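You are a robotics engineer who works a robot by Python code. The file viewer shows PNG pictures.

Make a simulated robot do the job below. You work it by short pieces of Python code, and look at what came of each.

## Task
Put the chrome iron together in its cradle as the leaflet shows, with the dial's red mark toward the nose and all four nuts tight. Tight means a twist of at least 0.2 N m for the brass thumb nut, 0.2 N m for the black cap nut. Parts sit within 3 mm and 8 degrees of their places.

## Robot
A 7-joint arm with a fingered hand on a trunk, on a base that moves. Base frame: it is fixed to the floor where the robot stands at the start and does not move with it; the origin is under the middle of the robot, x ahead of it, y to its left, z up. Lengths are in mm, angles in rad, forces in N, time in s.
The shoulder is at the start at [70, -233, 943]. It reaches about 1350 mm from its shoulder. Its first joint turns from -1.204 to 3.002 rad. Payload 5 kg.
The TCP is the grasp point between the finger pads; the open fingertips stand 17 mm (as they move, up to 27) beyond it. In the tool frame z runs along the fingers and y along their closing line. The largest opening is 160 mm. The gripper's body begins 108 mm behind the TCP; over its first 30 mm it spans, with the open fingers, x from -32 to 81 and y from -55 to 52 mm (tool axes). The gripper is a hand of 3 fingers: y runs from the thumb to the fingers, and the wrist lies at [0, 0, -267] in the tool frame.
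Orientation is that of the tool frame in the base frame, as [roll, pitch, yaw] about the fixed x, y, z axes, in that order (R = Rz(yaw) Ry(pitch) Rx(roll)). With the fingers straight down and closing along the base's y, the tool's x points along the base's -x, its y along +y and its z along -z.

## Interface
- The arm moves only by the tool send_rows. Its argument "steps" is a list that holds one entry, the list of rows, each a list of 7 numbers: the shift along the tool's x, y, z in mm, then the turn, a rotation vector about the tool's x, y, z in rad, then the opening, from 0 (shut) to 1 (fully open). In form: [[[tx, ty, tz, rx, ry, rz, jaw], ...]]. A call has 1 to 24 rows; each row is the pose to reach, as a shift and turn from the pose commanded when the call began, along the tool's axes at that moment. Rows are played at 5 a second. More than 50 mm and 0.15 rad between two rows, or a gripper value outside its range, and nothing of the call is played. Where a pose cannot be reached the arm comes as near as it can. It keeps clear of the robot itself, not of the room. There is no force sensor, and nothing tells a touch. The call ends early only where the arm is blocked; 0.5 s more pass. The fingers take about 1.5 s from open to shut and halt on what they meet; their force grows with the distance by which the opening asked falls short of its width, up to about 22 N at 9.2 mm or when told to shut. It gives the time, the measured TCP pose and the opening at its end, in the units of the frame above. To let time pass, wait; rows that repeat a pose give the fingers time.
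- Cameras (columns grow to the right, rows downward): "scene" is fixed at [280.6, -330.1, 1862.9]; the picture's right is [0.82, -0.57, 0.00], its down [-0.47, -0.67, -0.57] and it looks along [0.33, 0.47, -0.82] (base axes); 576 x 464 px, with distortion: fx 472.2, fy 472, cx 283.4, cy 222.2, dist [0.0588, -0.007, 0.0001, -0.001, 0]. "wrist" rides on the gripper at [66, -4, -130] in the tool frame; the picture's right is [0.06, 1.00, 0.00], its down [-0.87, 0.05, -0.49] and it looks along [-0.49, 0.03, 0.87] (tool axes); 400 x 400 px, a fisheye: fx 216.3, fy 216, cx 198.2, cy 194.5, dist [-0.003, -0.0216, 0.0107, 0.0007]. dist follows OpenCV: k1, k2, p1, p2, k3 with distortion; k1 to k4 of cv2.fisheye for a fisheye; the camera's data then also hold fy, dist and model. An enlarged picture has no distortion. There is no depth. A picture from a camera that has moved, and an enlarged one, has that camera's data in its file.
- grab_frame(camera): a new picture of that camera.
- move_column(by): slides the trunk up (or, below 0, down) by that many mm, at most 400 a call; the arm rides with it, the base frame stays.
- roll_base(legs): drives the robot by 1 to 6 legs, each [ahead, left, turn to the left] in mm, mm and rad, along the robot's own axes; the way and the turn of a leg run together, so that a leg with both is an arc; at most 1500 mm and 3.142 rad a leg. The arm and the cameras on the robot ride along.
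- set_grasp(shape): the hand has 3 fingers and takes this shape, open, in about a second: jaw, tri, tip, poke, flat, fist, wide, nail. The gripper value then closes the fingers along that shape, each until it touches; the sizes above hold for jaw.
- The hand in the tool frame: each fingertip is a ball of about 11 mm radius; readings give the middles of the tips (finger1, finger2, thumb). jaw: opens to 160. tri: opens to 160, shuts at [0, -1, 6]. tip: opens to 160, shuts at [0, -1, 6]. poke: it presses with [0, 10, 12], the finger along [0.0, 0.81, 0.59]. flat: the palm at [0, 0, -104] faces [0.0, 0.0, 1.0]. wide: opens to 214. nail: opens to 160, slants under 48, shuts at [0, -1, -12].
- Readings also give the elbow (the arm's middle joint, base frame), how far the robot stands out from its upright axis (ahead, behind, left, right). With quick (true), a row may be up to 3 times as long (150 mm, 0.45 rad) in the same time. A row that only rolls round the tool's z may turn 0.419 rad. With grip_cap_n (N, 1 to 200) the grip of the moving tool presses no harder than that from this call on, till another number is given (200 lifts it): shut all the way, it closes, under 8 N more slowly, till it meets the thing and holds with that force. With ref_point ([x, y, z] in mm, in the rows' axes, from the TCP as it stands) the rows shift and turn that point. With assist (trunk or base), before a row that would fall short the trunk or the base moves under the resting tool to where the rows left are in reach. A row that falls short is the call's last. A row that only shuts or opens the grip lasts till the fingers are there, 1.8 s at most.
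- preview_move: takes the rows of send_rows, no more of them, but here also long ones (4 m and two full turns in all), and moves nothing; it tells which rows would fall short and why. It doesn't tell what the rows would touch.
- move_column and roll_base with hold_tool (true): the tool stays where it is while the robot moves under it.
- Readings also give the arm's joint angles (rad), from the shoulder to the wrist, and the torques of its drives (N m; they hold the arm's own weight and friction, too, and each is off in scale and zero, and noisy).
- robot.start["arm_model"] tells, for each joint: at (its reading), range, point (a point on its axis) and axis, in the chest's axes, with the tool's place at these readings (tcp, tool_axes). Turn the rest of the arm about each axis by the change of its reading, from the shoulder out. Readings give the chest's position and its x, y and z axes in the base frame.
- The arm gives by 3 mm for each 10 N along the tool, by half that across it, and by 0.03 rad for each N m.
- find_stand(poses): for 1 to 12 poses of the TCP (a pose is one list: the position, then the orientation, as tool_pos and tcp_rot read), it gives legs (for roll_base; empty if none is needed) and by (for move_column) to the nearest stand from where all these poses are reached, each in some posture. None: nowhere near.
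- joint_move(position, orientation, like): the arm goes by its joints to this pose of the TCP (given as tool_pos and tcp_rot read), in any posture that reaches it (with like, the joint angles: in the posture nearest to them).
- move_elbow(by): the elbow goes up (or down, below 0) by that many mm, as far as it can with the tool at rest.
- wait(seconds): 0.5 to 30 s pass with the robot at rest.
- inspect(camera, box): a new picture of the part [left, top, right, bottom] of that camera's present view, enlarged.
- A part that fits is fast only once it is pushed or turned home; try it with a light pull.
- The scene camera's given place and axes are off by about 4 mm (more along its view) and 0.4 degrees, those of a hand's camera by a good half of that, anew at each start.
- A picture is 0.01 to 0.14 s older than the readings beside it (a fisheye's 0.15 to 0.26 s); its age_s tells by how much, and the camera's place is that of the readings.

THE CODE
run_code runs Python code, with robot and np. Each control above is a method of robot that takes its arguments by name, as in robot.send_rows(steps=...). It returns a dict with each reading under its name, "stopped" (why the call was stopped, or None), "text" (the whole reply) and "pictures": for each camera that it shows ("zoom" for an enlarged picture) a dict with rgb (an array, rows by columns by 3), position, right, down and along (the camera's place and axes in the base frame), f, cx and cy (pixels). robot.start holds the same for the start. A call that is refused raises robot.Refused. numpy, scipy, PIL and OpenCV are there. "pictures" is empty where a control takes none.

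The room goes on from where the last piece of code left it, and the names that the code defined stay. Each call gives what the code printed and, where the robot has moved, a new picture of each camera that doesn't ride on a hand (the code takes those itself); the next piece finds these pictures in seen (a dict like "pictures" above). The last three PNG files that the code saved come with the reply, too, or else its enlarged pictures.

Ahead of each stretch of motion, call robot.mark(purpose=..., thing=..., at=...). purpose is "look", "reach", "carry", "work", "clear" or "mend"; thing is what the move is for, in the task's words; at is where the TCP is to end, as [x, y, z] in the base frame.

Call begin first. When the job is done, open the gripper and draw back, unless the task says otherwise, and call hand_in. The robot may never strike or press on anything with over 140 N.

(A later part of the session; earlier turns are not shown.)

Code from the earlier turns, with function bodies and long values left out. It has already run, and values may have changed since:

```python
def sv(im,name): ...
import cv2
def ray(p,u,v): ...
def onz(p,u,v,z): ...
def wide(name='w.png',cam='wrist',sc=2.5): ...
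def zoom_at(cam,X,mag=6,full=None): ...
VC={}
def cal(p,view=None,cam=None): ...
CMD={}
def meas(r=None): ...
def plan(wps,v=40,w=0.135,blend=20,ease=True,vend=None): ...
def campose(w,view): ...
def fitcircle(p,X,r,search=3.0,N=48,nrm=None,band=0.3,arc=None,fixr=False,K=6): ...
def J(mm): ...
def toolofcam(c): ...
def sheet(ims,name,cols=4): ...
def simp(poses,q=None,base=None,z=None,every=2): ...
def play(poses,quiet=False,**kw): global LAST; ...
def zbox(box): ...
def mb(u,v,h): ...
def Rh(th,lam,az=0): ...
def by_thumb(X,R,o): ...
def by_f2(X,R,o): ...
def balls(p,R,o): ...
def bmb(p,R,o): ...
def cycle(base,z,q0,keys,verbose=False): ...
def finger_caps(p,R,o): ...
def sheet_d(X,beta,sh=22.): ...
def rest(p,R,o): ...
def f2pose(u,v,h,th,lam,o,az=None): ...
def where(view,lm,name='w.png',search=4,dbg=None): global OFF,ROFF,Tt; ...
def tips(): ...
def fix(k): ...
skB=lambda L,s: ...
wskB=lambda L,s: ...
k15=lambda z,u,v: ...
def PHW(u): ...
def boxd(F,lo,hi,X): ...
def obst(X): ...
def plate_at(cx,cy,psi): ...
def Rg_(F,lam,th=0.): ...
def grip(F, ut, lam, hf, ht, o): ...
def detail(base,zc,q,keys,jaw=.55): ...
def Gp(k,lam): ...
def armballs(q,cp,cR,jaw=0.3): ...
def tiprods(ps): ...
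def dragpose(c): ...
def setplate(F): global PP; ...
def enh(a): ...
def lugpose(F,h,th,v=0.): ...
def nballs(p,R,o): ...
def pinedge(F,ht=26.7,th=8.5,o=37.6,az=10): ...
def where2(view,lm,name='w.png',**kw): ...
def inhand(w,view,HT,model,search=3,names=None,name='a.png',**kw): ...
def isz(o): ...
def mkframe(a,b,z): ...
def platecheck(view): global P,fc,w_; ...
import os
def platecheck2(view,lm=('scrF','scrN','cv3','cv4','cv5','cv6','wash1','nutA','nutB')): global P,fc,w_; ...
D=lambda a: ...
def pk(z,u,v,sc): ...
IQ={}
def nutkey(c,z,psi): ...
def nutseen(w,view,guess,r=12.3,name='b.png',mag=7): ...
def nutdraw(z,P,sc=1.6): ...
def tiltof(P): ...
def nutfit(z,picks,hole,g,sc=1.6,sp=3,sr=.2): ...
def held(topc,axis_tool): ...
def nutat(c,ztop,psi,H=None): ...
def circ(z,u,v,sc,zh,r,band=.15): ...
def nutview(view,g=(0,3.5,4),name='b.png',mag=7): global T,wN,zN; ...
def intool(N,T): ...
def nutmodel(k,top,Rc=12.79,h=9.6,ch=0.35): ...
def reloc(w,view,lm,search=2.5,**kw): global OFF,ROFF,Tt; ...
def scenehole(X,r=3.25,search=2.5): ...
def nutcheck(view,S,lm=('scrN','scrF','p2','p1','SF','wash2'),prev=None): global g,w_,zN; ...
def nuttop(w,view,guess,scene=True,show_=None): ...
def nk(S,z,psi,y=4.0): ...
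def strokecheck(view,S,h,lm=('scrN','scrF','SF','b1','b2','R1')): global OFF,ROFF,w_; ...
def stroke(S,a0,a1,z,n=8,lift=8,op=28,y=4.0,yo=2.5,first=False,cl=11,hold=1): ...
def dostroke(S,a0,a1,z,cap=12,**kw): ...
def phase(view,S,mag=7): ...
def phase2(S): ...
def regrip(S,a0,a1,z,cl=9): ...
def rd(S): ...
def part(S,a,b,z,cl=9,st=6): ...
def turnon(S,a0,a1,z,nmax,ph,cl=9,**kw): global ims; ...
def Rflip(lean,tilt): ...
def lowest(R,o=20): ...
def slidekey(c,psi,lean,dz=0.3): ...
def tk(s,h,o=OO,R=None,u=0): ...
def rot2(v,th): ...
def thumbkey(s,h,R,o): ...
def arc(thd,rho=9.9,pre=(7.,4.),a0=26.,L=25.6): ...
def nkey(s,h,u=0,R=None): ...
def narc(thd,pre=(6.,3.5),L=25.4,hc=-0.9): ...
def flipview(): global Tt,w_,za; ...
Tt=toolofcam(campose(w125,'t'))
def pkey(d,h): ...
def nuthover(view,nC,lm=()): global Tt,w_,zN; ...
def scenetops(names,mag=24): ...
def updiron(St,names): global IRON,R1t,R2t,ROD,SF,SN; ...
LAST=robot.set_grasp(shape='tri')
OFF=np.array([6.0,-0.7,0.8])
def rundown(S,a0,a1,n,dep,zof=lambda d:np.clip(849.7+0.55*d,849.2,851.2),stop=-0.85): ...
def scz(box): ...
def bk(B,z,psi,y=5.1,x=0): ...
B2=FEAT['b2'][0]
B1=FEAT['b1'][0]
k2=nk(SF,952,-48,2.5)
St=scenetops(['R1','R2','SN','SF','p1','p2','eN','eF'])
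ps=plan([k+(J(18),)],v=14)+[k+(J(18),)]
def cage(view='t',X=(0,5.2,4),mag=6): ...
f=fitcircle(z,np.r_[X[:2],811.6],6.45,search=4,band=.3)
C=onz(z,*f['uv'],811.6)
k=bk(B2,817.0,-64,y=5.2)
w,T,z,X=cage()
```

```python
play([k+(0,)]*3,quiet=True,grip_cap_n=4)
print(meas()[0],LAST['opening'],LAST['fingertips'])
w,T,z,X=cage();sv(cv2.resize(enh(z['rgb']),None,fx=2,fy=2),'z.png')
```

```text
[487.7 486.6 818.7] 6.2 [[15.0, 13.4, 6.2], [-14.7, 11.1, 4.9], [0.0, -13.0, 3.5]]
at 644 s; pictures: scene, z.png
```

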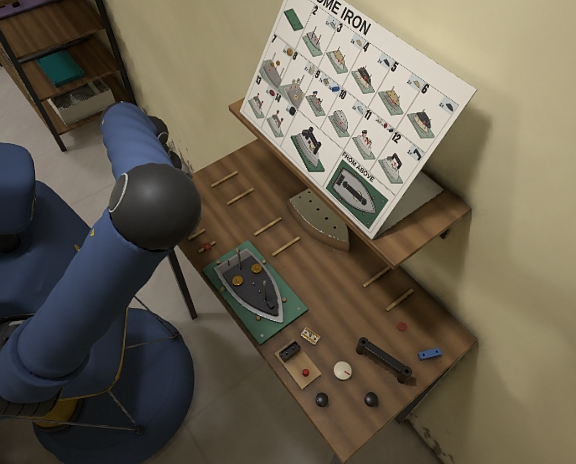

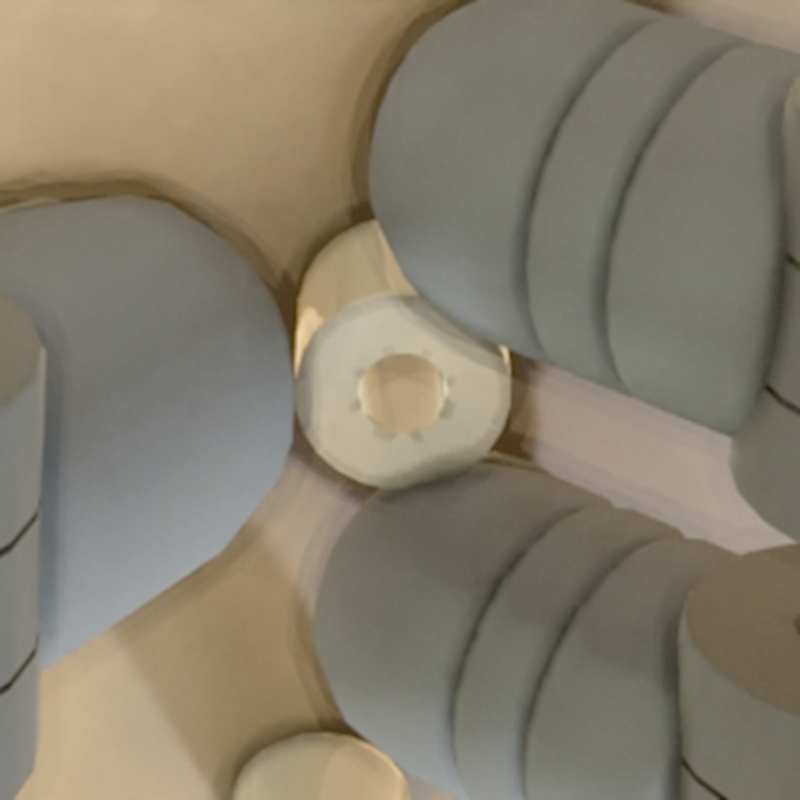

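```python
kd=bk(B2,811.5,-64,y=5.2)
play([bk(B2,814.5,-64,y=5.2)+(0,),kd+(0,),kd+(0,),kd+(0,)],quiet=True)
print(meas()[0],LAST['opening'],LAST['fingertips'])
w,T,z,X=cage();A=enh(z['rgb'])
robot.mark(purpose="carry",thing="white bead",at=[float(v) for v in bk(IQ['eN'],852,-64)[0]])
ku=bk(B2,824,-64,y=5.2)
play([bk(B2,816,-64,y=5.2)+(0,),bk(B2,821,-64,y=5.2)+(0,),ku+(0,),ku+(0,)],quiet=True)
print(meas()[0],LAST['opening'],LAST['fingertips'])
w,T,z,X=cage();B=enh(z['rgb']);sheet([cv2.resize(m,None,fx=2,fy=2) for m in (A,B)],'z.png')
```

```text
[487.9 486.5 817.6] 4.1 [[15.5, 12.2, 6.1], [-14.9, 10.8, 5.9], [0.1, -10.8, 4.3]]
[489.3 486.4 824.2] 3.4 [[14.8, 11.1, 5.9], [-14.6, 9.3, 5.7], [0.3, -9.7, 4.0]]
at 646 s; pictures: scene, z.png
```

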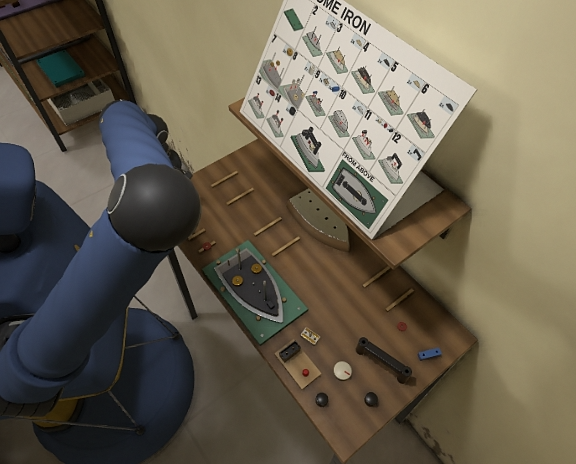

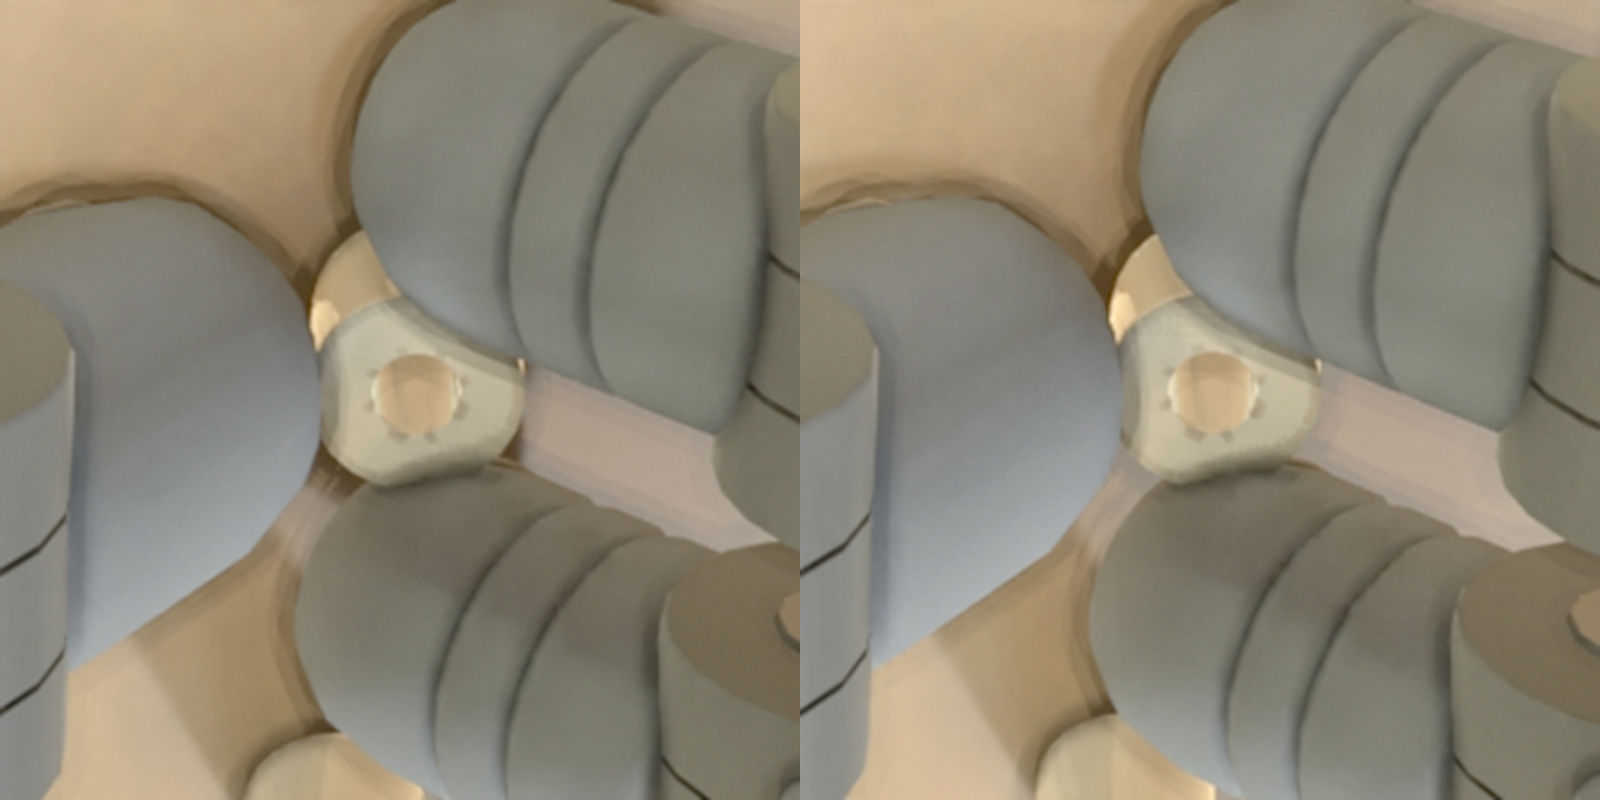

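```python
def beadin(zt=4.8,sv_=None):
    w,T,z,X=cage(X=(0,6,zt));f=fitcircle(z,X,2.6,search=2.5,band=.2,nrm=-T[1][:,2]);o,d=ray(z,*f['uv']);ol=T[1].T@(o-T[0]);dl=T[1].T@d;C=ol+dl*(zt-ol[2])/dl[2]
    print('hole in tool',C.round(2),'r %.2f e %.2f'%(f['r'],f['res']),LAST['opening'],LAST['fingertips']);return C,enh(z['rgb']),w
C0,A,_=beadin();LAST=robot.wait(seconds=3);C1,B,_=beadin();sheet([cv2.resize(m,None,fx=2,fy=2) for m in (A,B)],'z.png')
```

```text
hole in tool [0.51 6.4  4.8 ] r 2.66 e 0.31 3.4 [[14.8, 11.1, 5.9], [-14.6, 9.3, 5.7], [0.3, -9.7, 4.0]]
hole in tool [0.38 6.82 4.8 ] r 2.68 e 0.31 3.4 [[14.8, 11.1, 5.9], [-14.6, 9.3, 5.7], [0.3, -9.7, 4.0]]
at 649 s; pictures: scene, z.png
```

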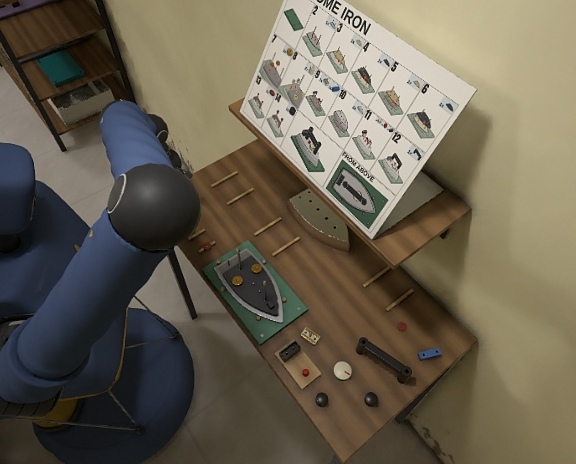

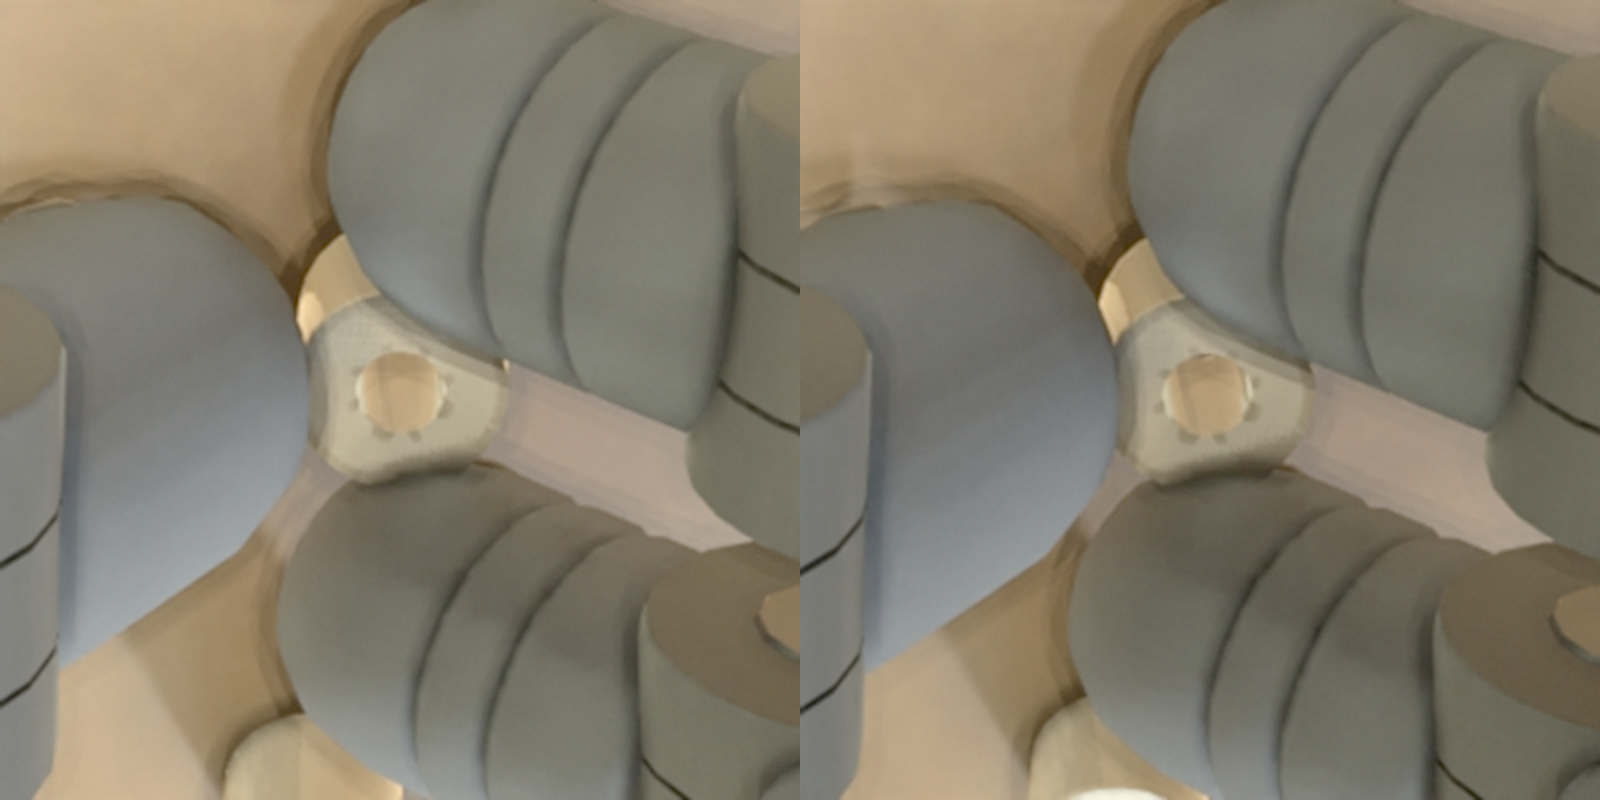

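```python
dE=St['eN']-IQ['eN'];print(dE,IQ['eN'],IQ['eF'])
IQ['eN']=St['eN'].copy();IQ['eF']=IQ['eF']+dE
OFF=np.array([6.0,-0.7,0.8]);ROFF=np.eye(3)
kh=bk(IQ['eN'],870,-64,y=6.3,x=0.3)
ps=plan([(CMD['p']+[3,-25,32],None,0),(kh[0]+[-3,40,5],kh[1],0),kh+(0,25)],v=42);ps+=[ps[-1]]*2
print(len(ps),tiprods(ps));simp(ps,every=0)
play(ps,grip_cap_n=2)
w=where('bd3',['R1','R2','SN','SF','wash2','cv1','cv2','cv3','scrN','scrF'])
C,A,_=beadin();sv(cv2.resize(A,None,fx=2,fy=2),'z.png')
```

```text
[1.   0.56 0.  ] [510.21 229.08 846.05] [542.02 230.43 846.05]
11 10
worst {'shelf': 103, 'wall': 289, 'rods': 38, 'table': 76, 'back': 310, 'cover': 191, 'm': 25}
t 651.6 pos [516.9, 233.2, 869.4] rot [-3.141, 0.0, -1.116] open 1.5 stopped None
  q [ 2.55  0.36 -1.87  2.22 -1.02  0.76 -0.58] elbow [224.2, -89.2, 1342.5] base [77.7, 437.4, -0.497] chest z 899.8 shelf: 219.0 145.0 145.0
  err [ 6.16 -0.17  0.2 ] [ 0.01 -0.03  0.06] {'shelf': 99, 'wall': 271, 'rods': 46, 'table': 110, 'back': 310, 'cover': 177}
loc bd3 ['R1', 'SN', 'SF', 'wash2'] res [0.2 0.9 0.8 0.2] world corr [-1.97 -0.46 -0.19] [ 0.26 -0.14  0.04] sd [0.07 0.07 0.13]
true-cmd [ 4.67 -0.32  0.04] [ 0.28 -0.26  0.17]
hole in tool [0.61 6.61 4.8 ] r 2.72 e 0.72 1.5 [[14.8, 11.1, 5.9], [-14.6, 9.3, 5.7], [0.1, -10.5, 3.9]]
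at 652 s; pictures: scene, dbg.png, z.png
```

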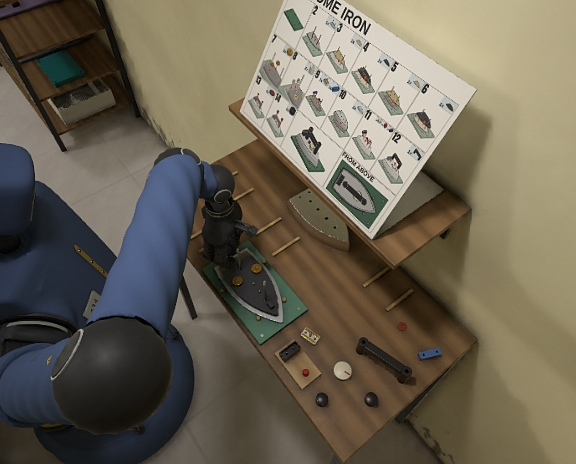

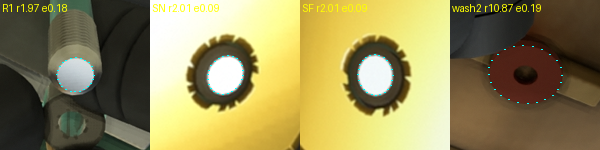

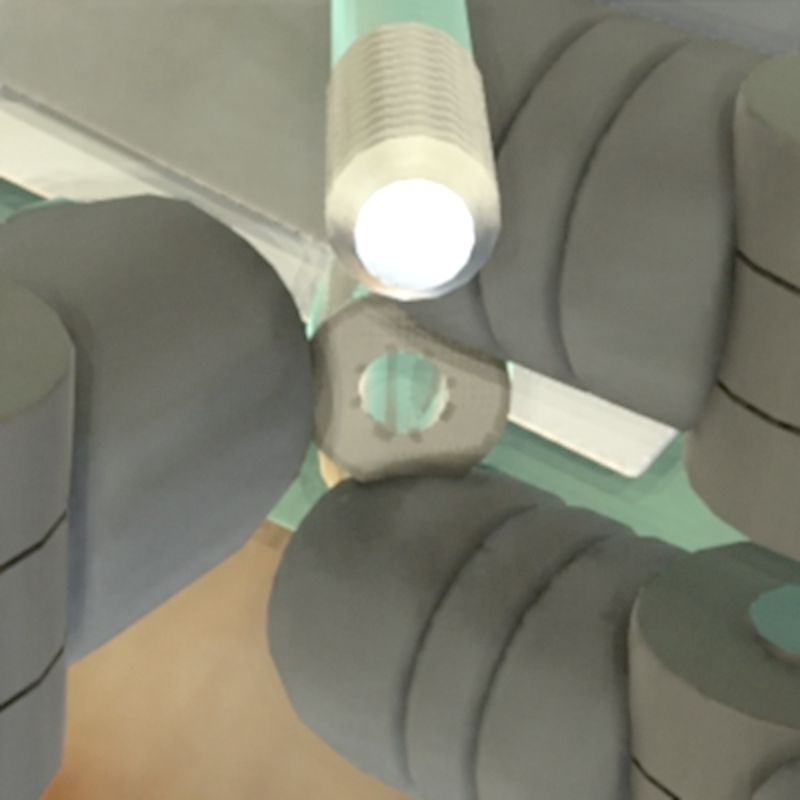

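```python
BB=np.array([0.5,6.35,16.9])
def beaderr(P):
    X=Tt[0]+Tt[1]@BB;print('bead bottom - pin top',(X-P).round(2));return X-P
e=beaderr(IQ['eN'])
k=(CMD['p']-np.r_[e[:2],e[2]-2.0],CMD['R'],0)
play([((CMD['p']+k[0])/2-np.r_[e[:2],0]*0.5,k[1],0),k,k,k],quiet=True)
w=where('bd4',['R1','SN','SF','wash2'],search=2.5);e=beaderr(IQ['eN'])
C,A,_=beadin();sv(cv2.resize(A,None,fx=2,fy=2),'z.png')
```

```text
bead bottom - pin top [-1.2   0.24  6.25]
loc bd4 ['R1', 'SN', 'SF', 'wash2'] res [0.1 0.6 0.5 0.2] world corr [ 0.3  -1.3  -1.22] [ 0.22 -0.25  0.04] sd [0.07 0.06 0.12]
true-cmd [ 5.75 -0.75  0.49] [ 0.13 -0.3   0.15]
bead bottom - pin top [ 1.09 -0.47  2.46]
hole in tool [0.55 6.55 4.8 ] r 2.69 e 0.54 1.5 [[14.8, 11.1, 5.9], [-14.6, 9.3, 5.7], [0.1, -10.5, 3.9]]
at 653 s; pictures: scene, dbg.png, z.png
```

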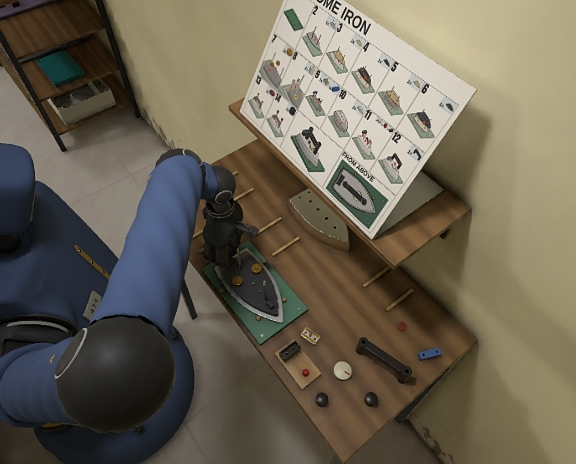

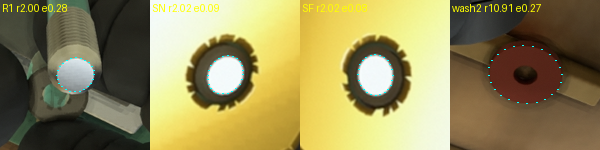

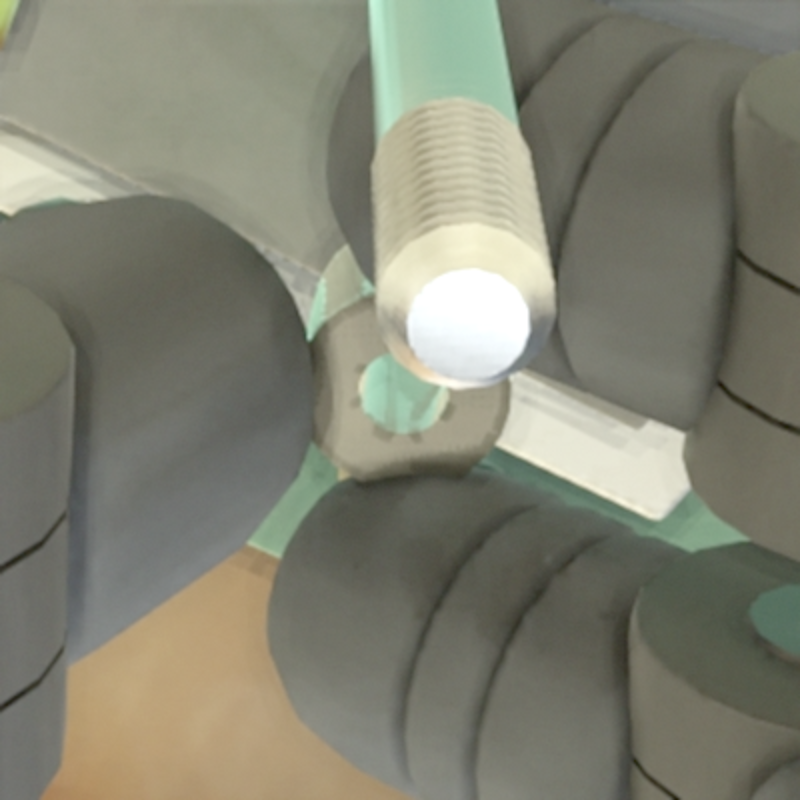

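```python
k=(CMD['p']-np.r_[e[:2],e[2]-0.6],CMD['R'],0)
play([k,k,k],quiet=True)
w=where('bd5',['R1','SN','SF','wash2'],search=2.5);e=beaderr(IQ['eN'])
if np.hypot(*e[:2])<0.8:
    p0=CMD['p']-np.r_[e[:2]*0.7,0]
    play([(p0-[0,0,d],k[1],0) for d in (1.5,3.5,6,8.5,10,10)],quiet=True)
    w=where('bd6',['R1','SN','SF','wash2'],search=2.5);e=beaderr(IQ['eN'])
C,A,_=beadin();sv(cv2.resize(A,None,fx=2,fy=2),'z.png')
```

```text
loc bd5 ['R1', 'SN', 'SF', 'wash2'] res [0.1 0.8 0.7 0.2] world corr [-0.78 -1.03 -0.92] [ 0.24 -0.28  0.1 ] sd [0.06 0.06 0.12]
true-cmd [5.9  0.1  0.81] [ 0.11 -0.33  0.19]
bead bottom - pin top [0.16 0.84 0.92]
hole in tool [-1.83  5.77  4.8 ] r 2.63 e 1.83 0.8 [[14.8, 11.1, 5.9], [-14.7, 9.2, 4.6], [-0.2, -9.2, 4.3]]
at 653 s; pictures: scene, dbg.png, z.png
```

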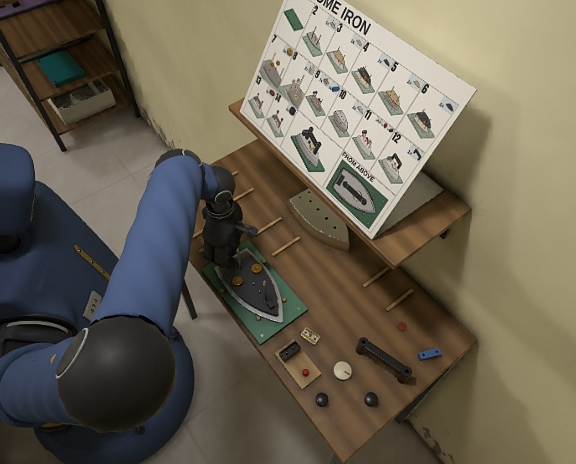

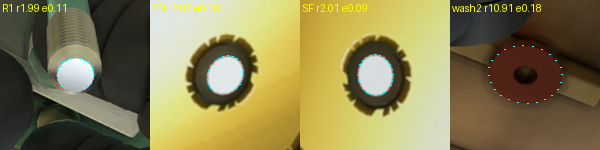

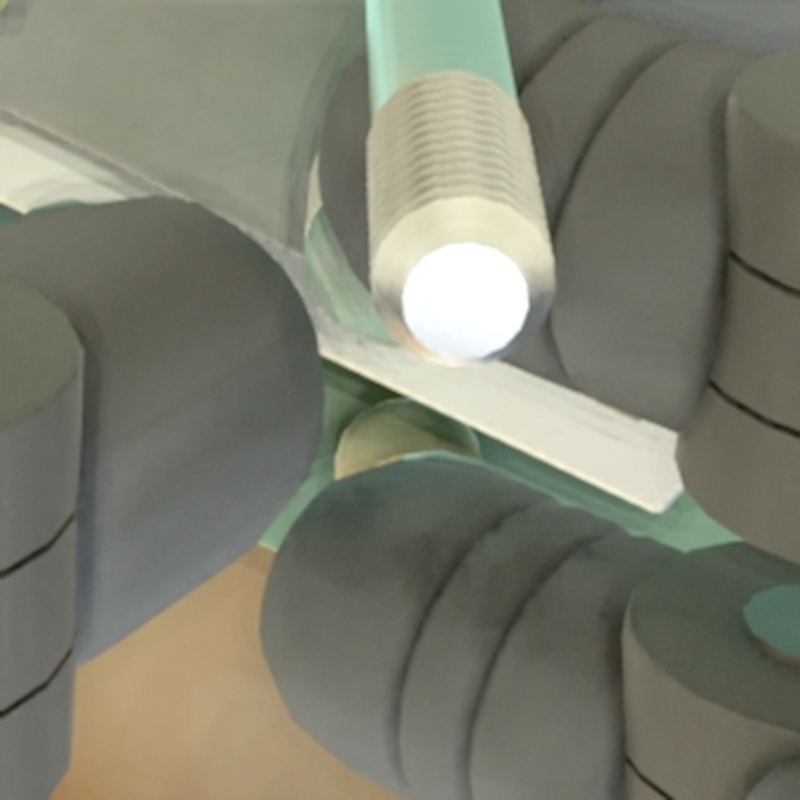

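```python
w=wide('w.png');z=zoom_at('scene',IQ['eN']-[0,0,15],mag=9);sv(cv2.resize(z['rgb'],None,fx=2,fy=2),'s.png')
z=zoom_at('wrist',IQ['eN']-[0,0,15],mag=3,full=cal(w,'bd5'));sv(cv2.resize(enh(z['rgb']),None,fx=2.5,fy=2.5),'z.png')
```

```text
at 653 s; pictures: w.png, s.png, z.png
```

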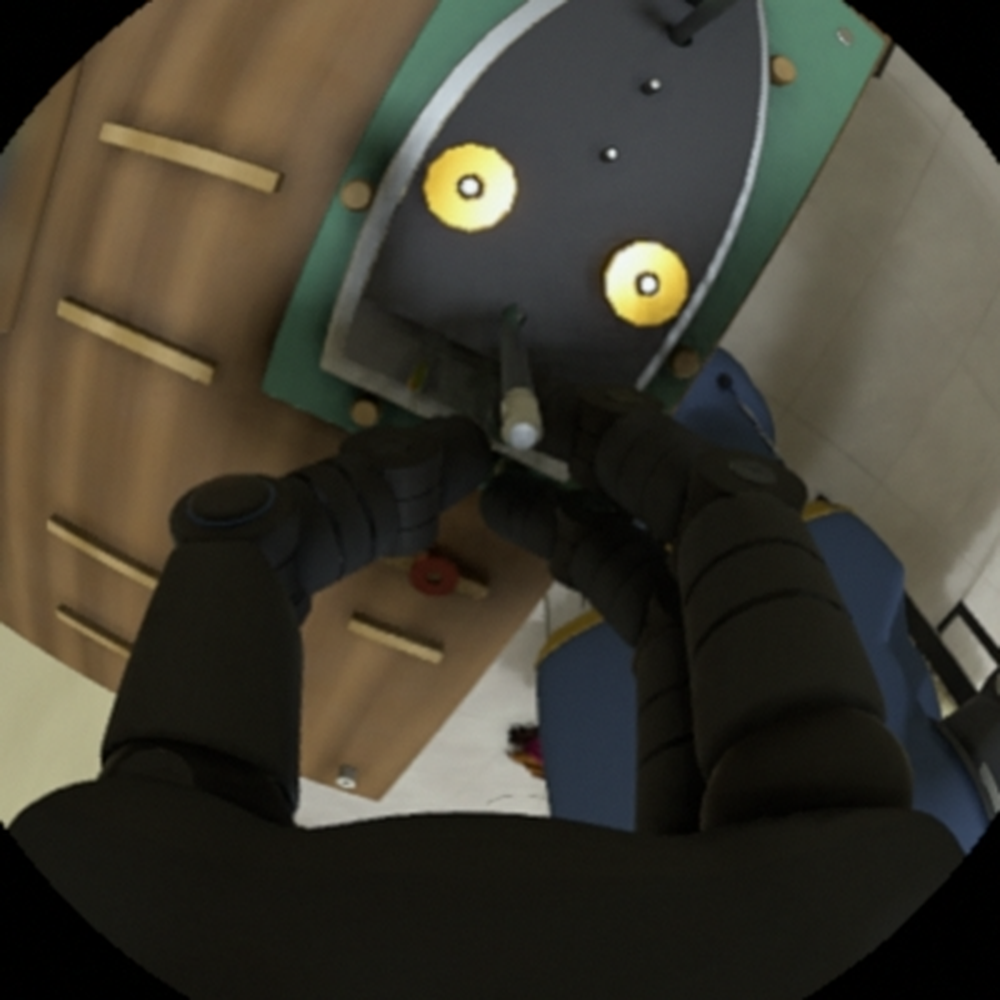

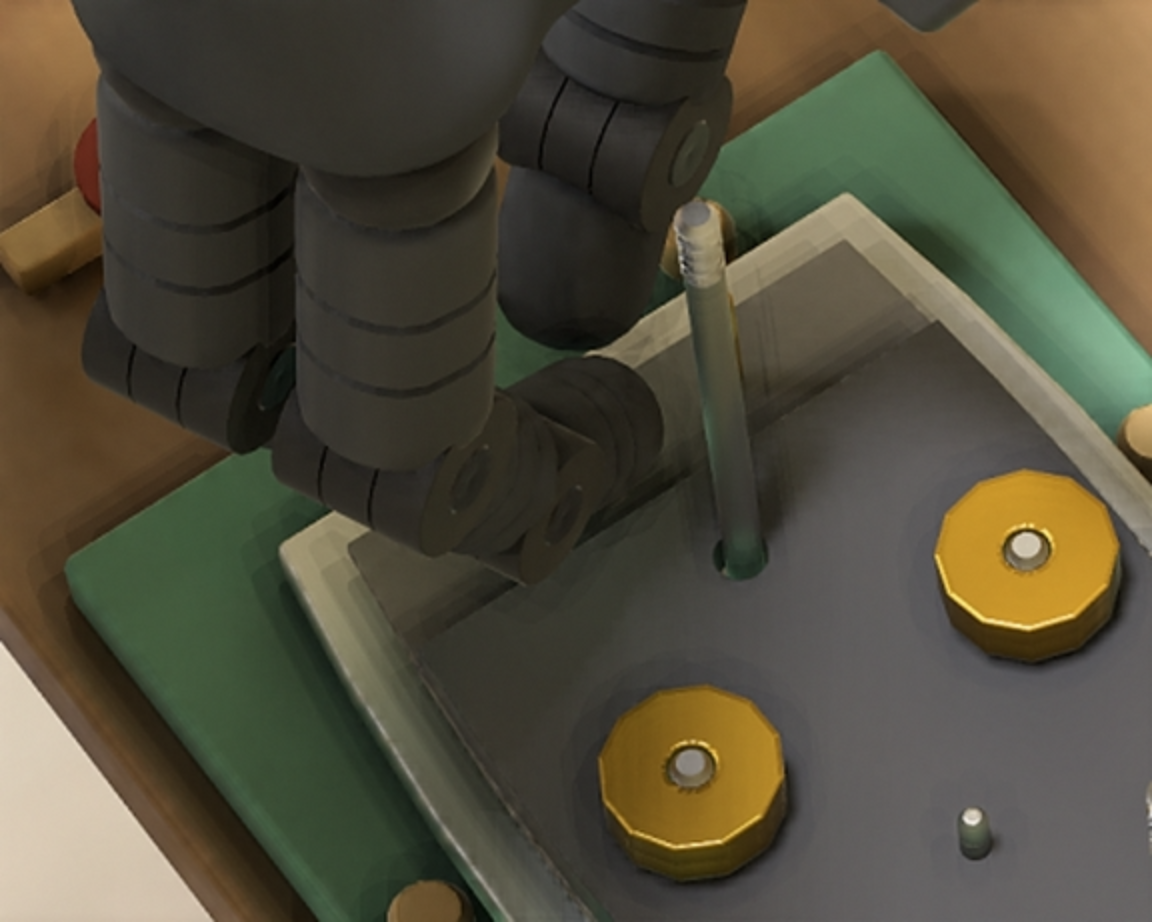

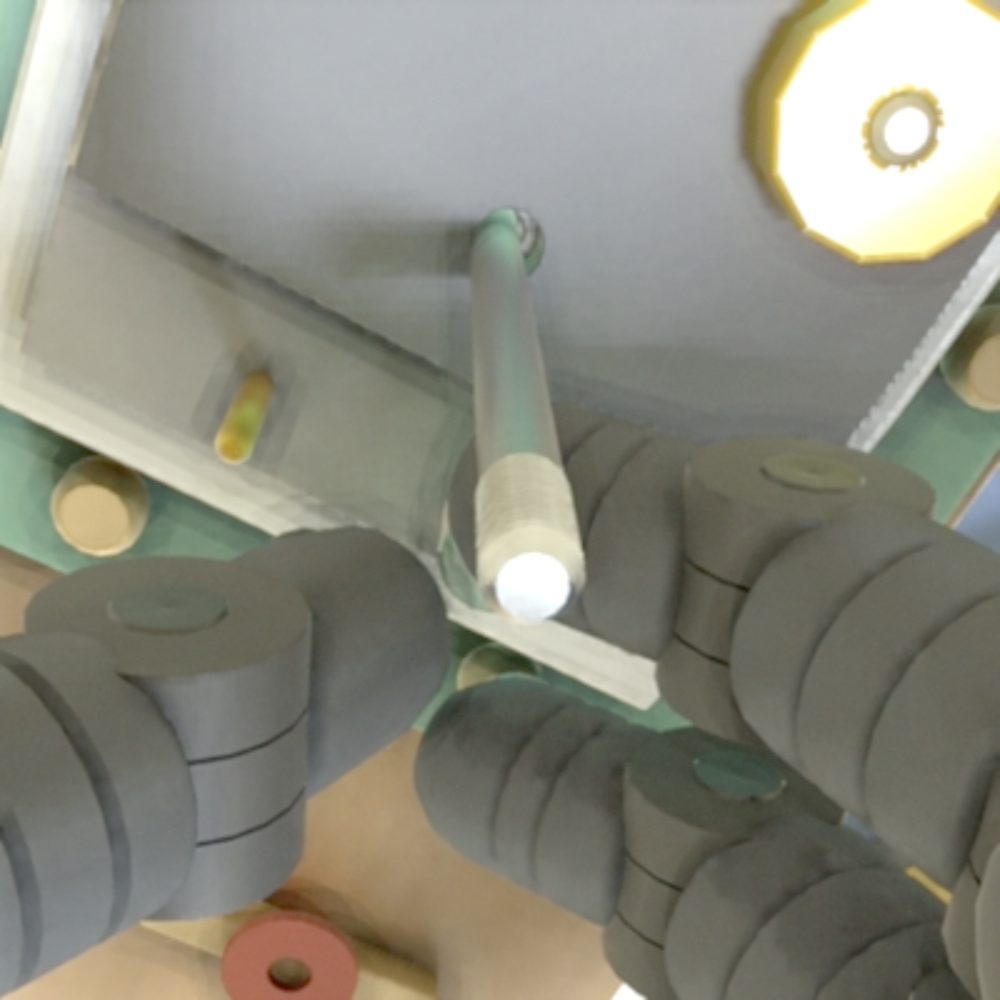

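```python
OFF=np.array([5.5,-0.5,1.0]);ROFF=np.eye(3)
kb=bk(B1,838,-128,y=5.4)
p0=CMD['p']
ps=plan([(p0+[-5,14,10],None,J(6)),(p0+[-12,70,12],D(-72),J(14)),(kb[0]+[3,-25,22],D(-122),J(18)),kb+(J(18),22)],v=42);ps+=[ps[-1]]*2
print(len(ps),tiprods(ps));simp(ps,every=4)
robot.mark(purpose="reach",thing="white bead",at=[float(v) for v in bk(B1,816,-128)[0]])
play(ps,grip_cap_n=4)
w=where('be1',['b1'])
z=cal(zoom_at('wrist',B1,mag=5,full=cal(w,'be1')),'be1');sv(z['rgb'],'z.png')
z=zoom_at('scene',IQ['eN']+[10,0,-10],mag=14);sv(cv2.resize(z['rgb'],None,fx=1.5,fy=1.5),'s.png')
```

```text
13 27
0 [506. 251. 871.] [ 2.55  0.34 -1.84  2.23 -1.01  0.76 -0.52] {'shelf': 107, 'wall': 291, 'rods': 47, 'table': 109, 'back': 311, 'cover': 195, 'm': 27} [ 231.  -88. 1343.]
4 [487. 380. 869.] [ 2.51  0.16 -1.65  2.21 -0.97  0.76  0.22] {'shelf': 119, 'wall': 297, 'rods': 119, 'table': 106, 'back': 334, 'cover': 216, 'm': 30} [ 298.  -12. 1350.]
8 [470. 492. 857.] [ 2.48 -0.02 -1.52  2.14 -0.98  0.74  0.91] {'shelf': 153, 'wall': 318, 'rods': 235, 'table': 95, 'back': 353, 'cover': 268, 'm': 23} [ 357.   75. 1343.]
12 [466. 518. 837.] [ 2.46 -0.08 -1.51  2.13 -0.98  0.7   1.06] {'shelf': 169, 'wall': 323, 'rods': 260, 'table': 75, 'back': 360, 'cover': 279, 'm': 18} [ 379.  100. 1332.]
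worst {'shelf': 107, 'wall': 291, 'rods': 47, 'table': 75, 'back': 311, 'cover': 195, 'm': 18}
t 656.0 pos [474.8, 517.9, 836.7] rot [3.14, 0.003, -2.24] open 15.5 stopped None
  q [ 2.45 -0.08 -1.5   2.12 -0.99  0.7   1.04] elbow [380.1, 101.5, 1330.5] base [77.7, 437.4, -0.497] chest z 898.7 shelf: 249.0 211.0 211.0
  err [ 8.39  0.25 -0.3 ] [ 0.19 -0.03 -0.34] {'shelf': 164, 'wall': 312, 'rods': 257, 'table': 76, 'back': 361, 'cover': 268}
loc be1 ['b1'] res [0.] world corr [ 0.88 -0.71 -0.07] [-0.02 -0.02 -0.01] sd [0.82 0.88 2.98]
true-cmd [7.05 0.21 0.89] [ 0.16 -0.01 -0.28]
at 656 s; pictures: scene, dbg.png, z.png, s.png
```

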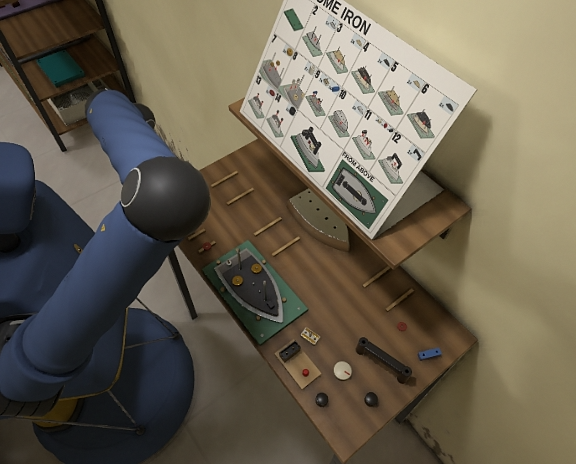

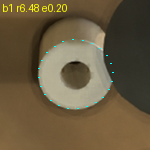

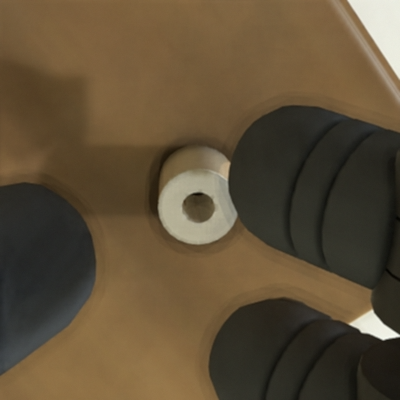

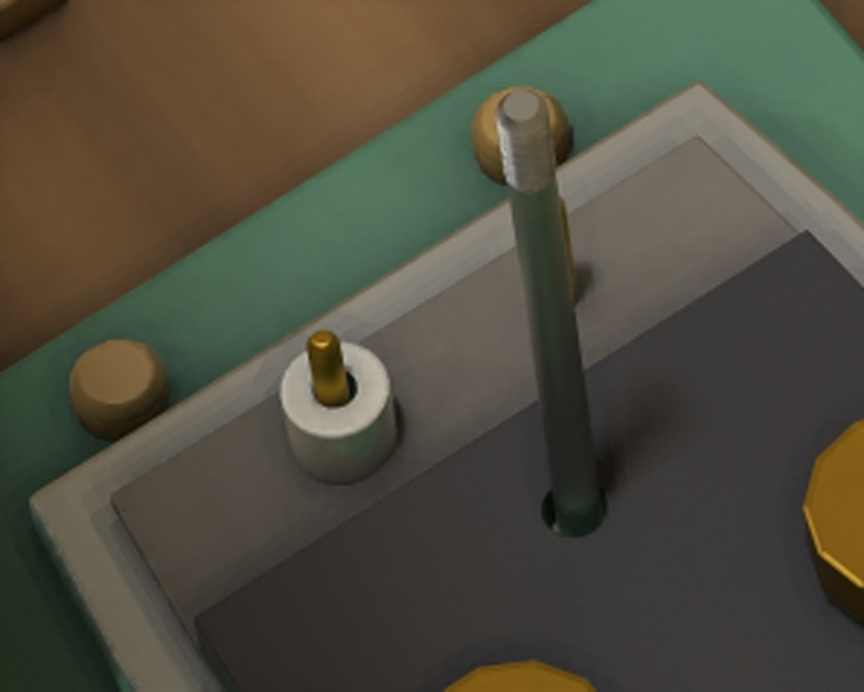

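```python
OFF=np.array([7.3,0.0,1.2]);ROFF=np.eye(3)
k=bk(B1,817.3,-128,y=5.6)
play(plan([k+(J(20),)],v=14)+[k+(J(20),)]*2,quiet=True);print(meas()[0],k[0])
w,T,z,X=cage();T=(T[0]-[0,0,1.5],T[1]);VC['t']=np.zeros(6)
f=fitcircle(z,np.r_[X[:2],811.7+1.5],6.5,search=4,band=.3);C=onz(z,*f['uv'],811.7+1.5)-[0,0,1.5];ct=T[1].T@(C-T[0]);print('bead in tool',ct,f['r'],f['res'],LAST['fingertips'])
sv(cv2.resize(enh(z['rgb']),None,fx=2,fy=2),'z.png')
```

```text
[470.6 517.  817.4] [464.77 517.02 816.1 ]
bead in tool [0.37 5.19 5.3 ] 6.41046630477073 0.17618356435821347 [[15.2, 20.4, 6.4], [-14.9, 19.5, 5.9], [-0.1, -21.6, 4.8]]
at 657 s; pictures: scene, z.png
```

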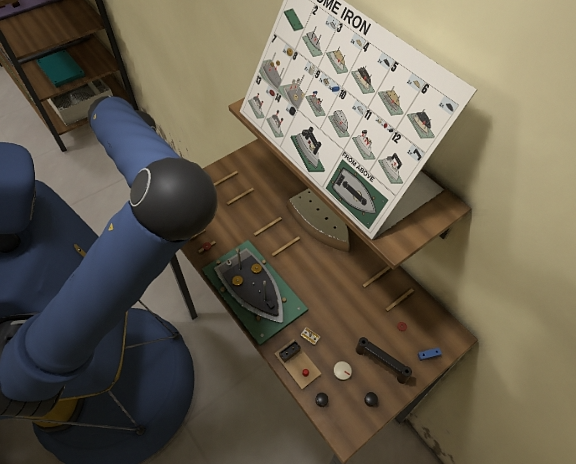

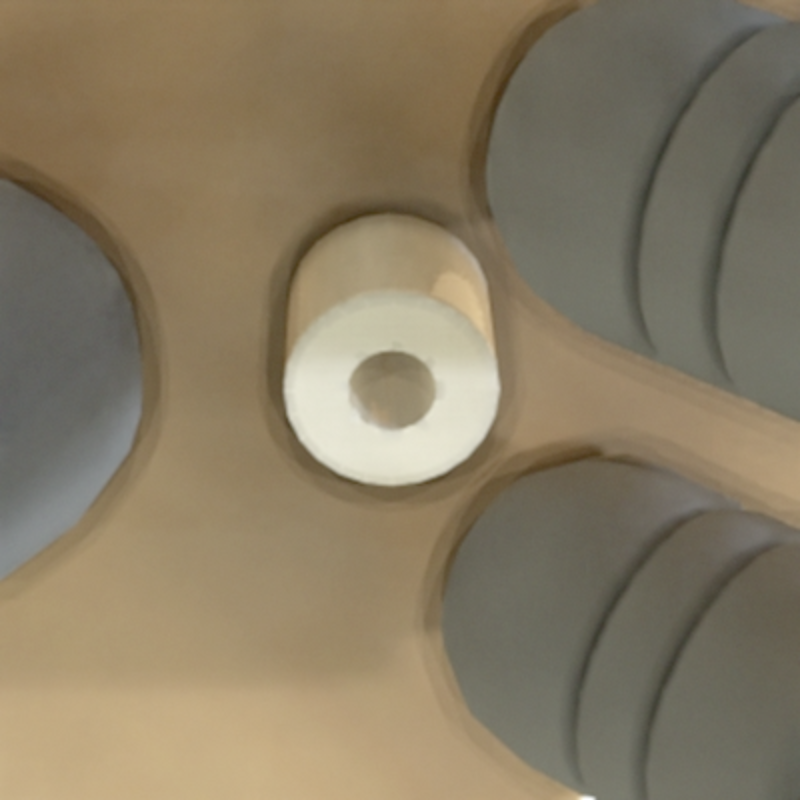

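```python
play([k+(J(12),),k+(J(6),),k+(0,),k+(0,),k+(0,),k+(0,),k+(0,)],quiet=True,grip_cap_n=4)
print(meas()[0],LAST['opening'],LAST['fingertips'])
if LAST['opening']<8:
    kd=(k[0]-[0,0,4],k[1],0);play([kd,kd,kd],quiet=True);print(meas()[0],LAST['opening'],LAST['fingertips'])
    robot.mark(purpose="carry",thing="white bead",at=[float(v) for v in bk(IQ['eF'],858,-128)[0]])
    ku=(k[0]+[0,0,9],k[1],0);play([(k[0]+[0,0,1],k[1],0),(k[0]+[0,0,6],k[1],0),ku,ku],quiet=True)
C,A,_=beadin();sv(cv2.resize(A,None,fx=2,fy=2),'z.png');print(meas()[0])
```

```text
[471.6 517.3 817.2] 17.2 [[14.9, 17.1, 4.7], [-15.3, 14.4, 4.9], [0.4, -17.7, 3.0]]
hole in tool [-0.78  5.12  4.8 ] r 2.62 e 0.13 17.2 [[14.9, 17.1, 4.7], [-15.3, 14.4, 4.9], [0.4, -17.7, 3.0]]
[471.6 517.3 817.2]
at 660 s; pictures: scene, z.png
```

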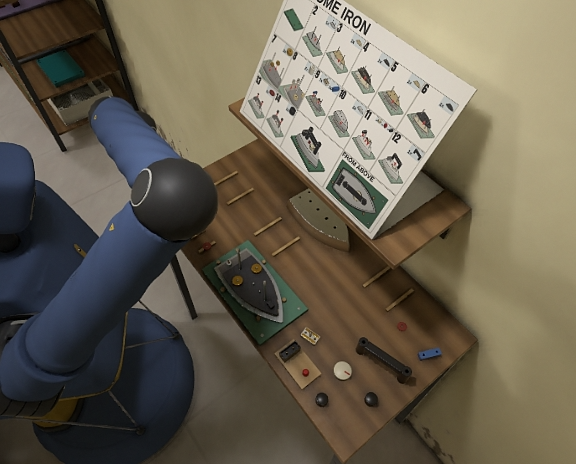

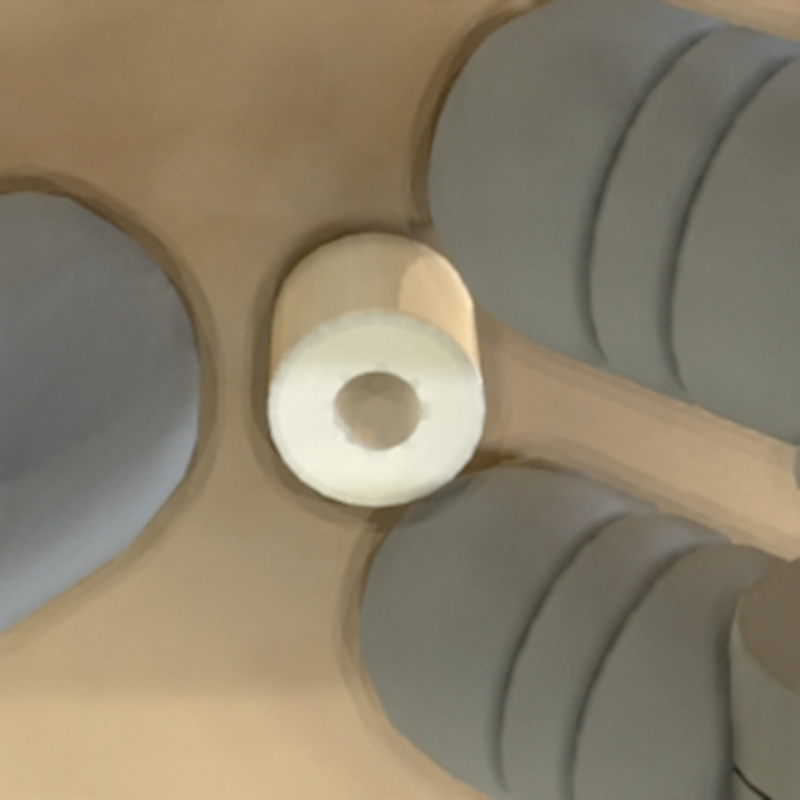

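```python
k2=(k[0]+[0,0,3.2]+k[1]@[-0.6,0,0],k[1],0)
play([k2]*6,quiet=True,grip_cap_n=4)
print(meas()[0],LAST['opening'],LAST['fingertips'])
if LAST['opening']<8:
    kd=(k2[0]-[0,0,7.5],k[1],0);play([(k2[0]-[0,0,4],k[1],0),kd,kd,kd],quiet=True);print(meas()[0],LAST['opening'],LAST['fingertips'])
    robot.mark(purpose="carry",thing="white bead",at=[float(v) for v in bk(IQ['eF'],858,-128)[0]])
    ku=(k2[0]+[0,0,6],k[1],0);play([(k2[0]+[0,0,-2],k[1],0),(k2[0]+[0,0,3],k[1],0),ku,ku],quiet=True)
C,A,_=beadin();sv(cv2.resize(A,None,fx=2,fy=2),'z.png');print(meas()[0])
```

```text
[471.7 517.7 819.6] 0.0 [[15.3, 8.0, 5.3], [-14.2, 5.2, 4.6], [0.5, -8.8, 3.4]]
[470.7 517.5 817.8] 0.0 [[14.9, 6.5, 4.6], [-14.2, 5.2, 4.6], [0.0, -9.1, 3.1]]
hole in tool [0.37 8.2  4.8 ] r 2.61 e 1.01 0.0 [[14.5, 6.1, 5.5], [-15.0, 4.4, 6.5], [-0.5, -9.4, 3.9]]
[471.8 516.1 826.7]
at 665 s; pictures: scene, z.png
```

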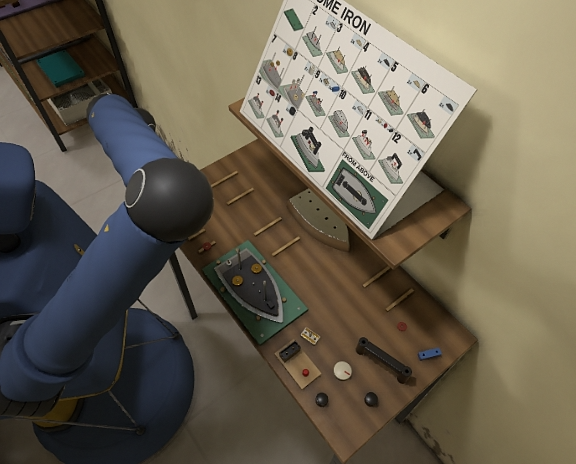

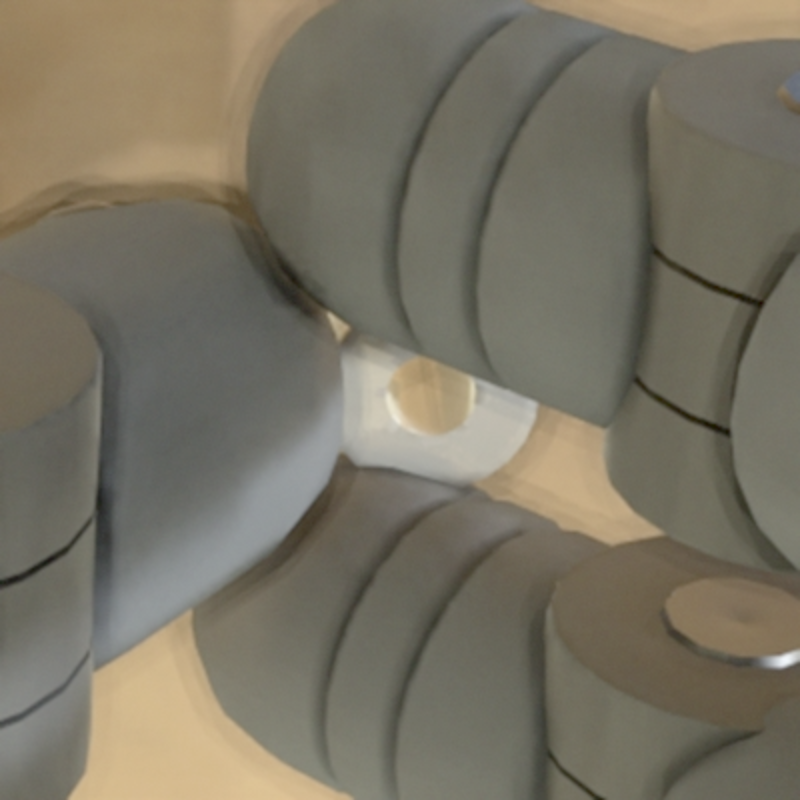

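```python
C,B,_=beadin();LAST=robot.wait(seconds=1.0);C,B2_,_=beadin();sheet([cv2.resize(m,None,fx=1.5,fy=1.5) for m in (A,B,B2_)],'z.png');print(LAST['clock'])
```

```text
hole in tool [0.36 8.22 4.8 ] r 2.61 e 1.13 0.0 [[14.5, 6.1, 5.5], [-15.0, 4.4, 6.5], [-0.5, -9.4, 3.9]]
hole in tool [0.43 8.23 4.8 ] r 2.65 e 0.56 0.0 [[14.5, 6.1, 5.5], [-15.0, 4.4, 6.5], [-0.5, -9.4, 3.9]]
666.2
at 666 s; pictures: scene, z.png
```

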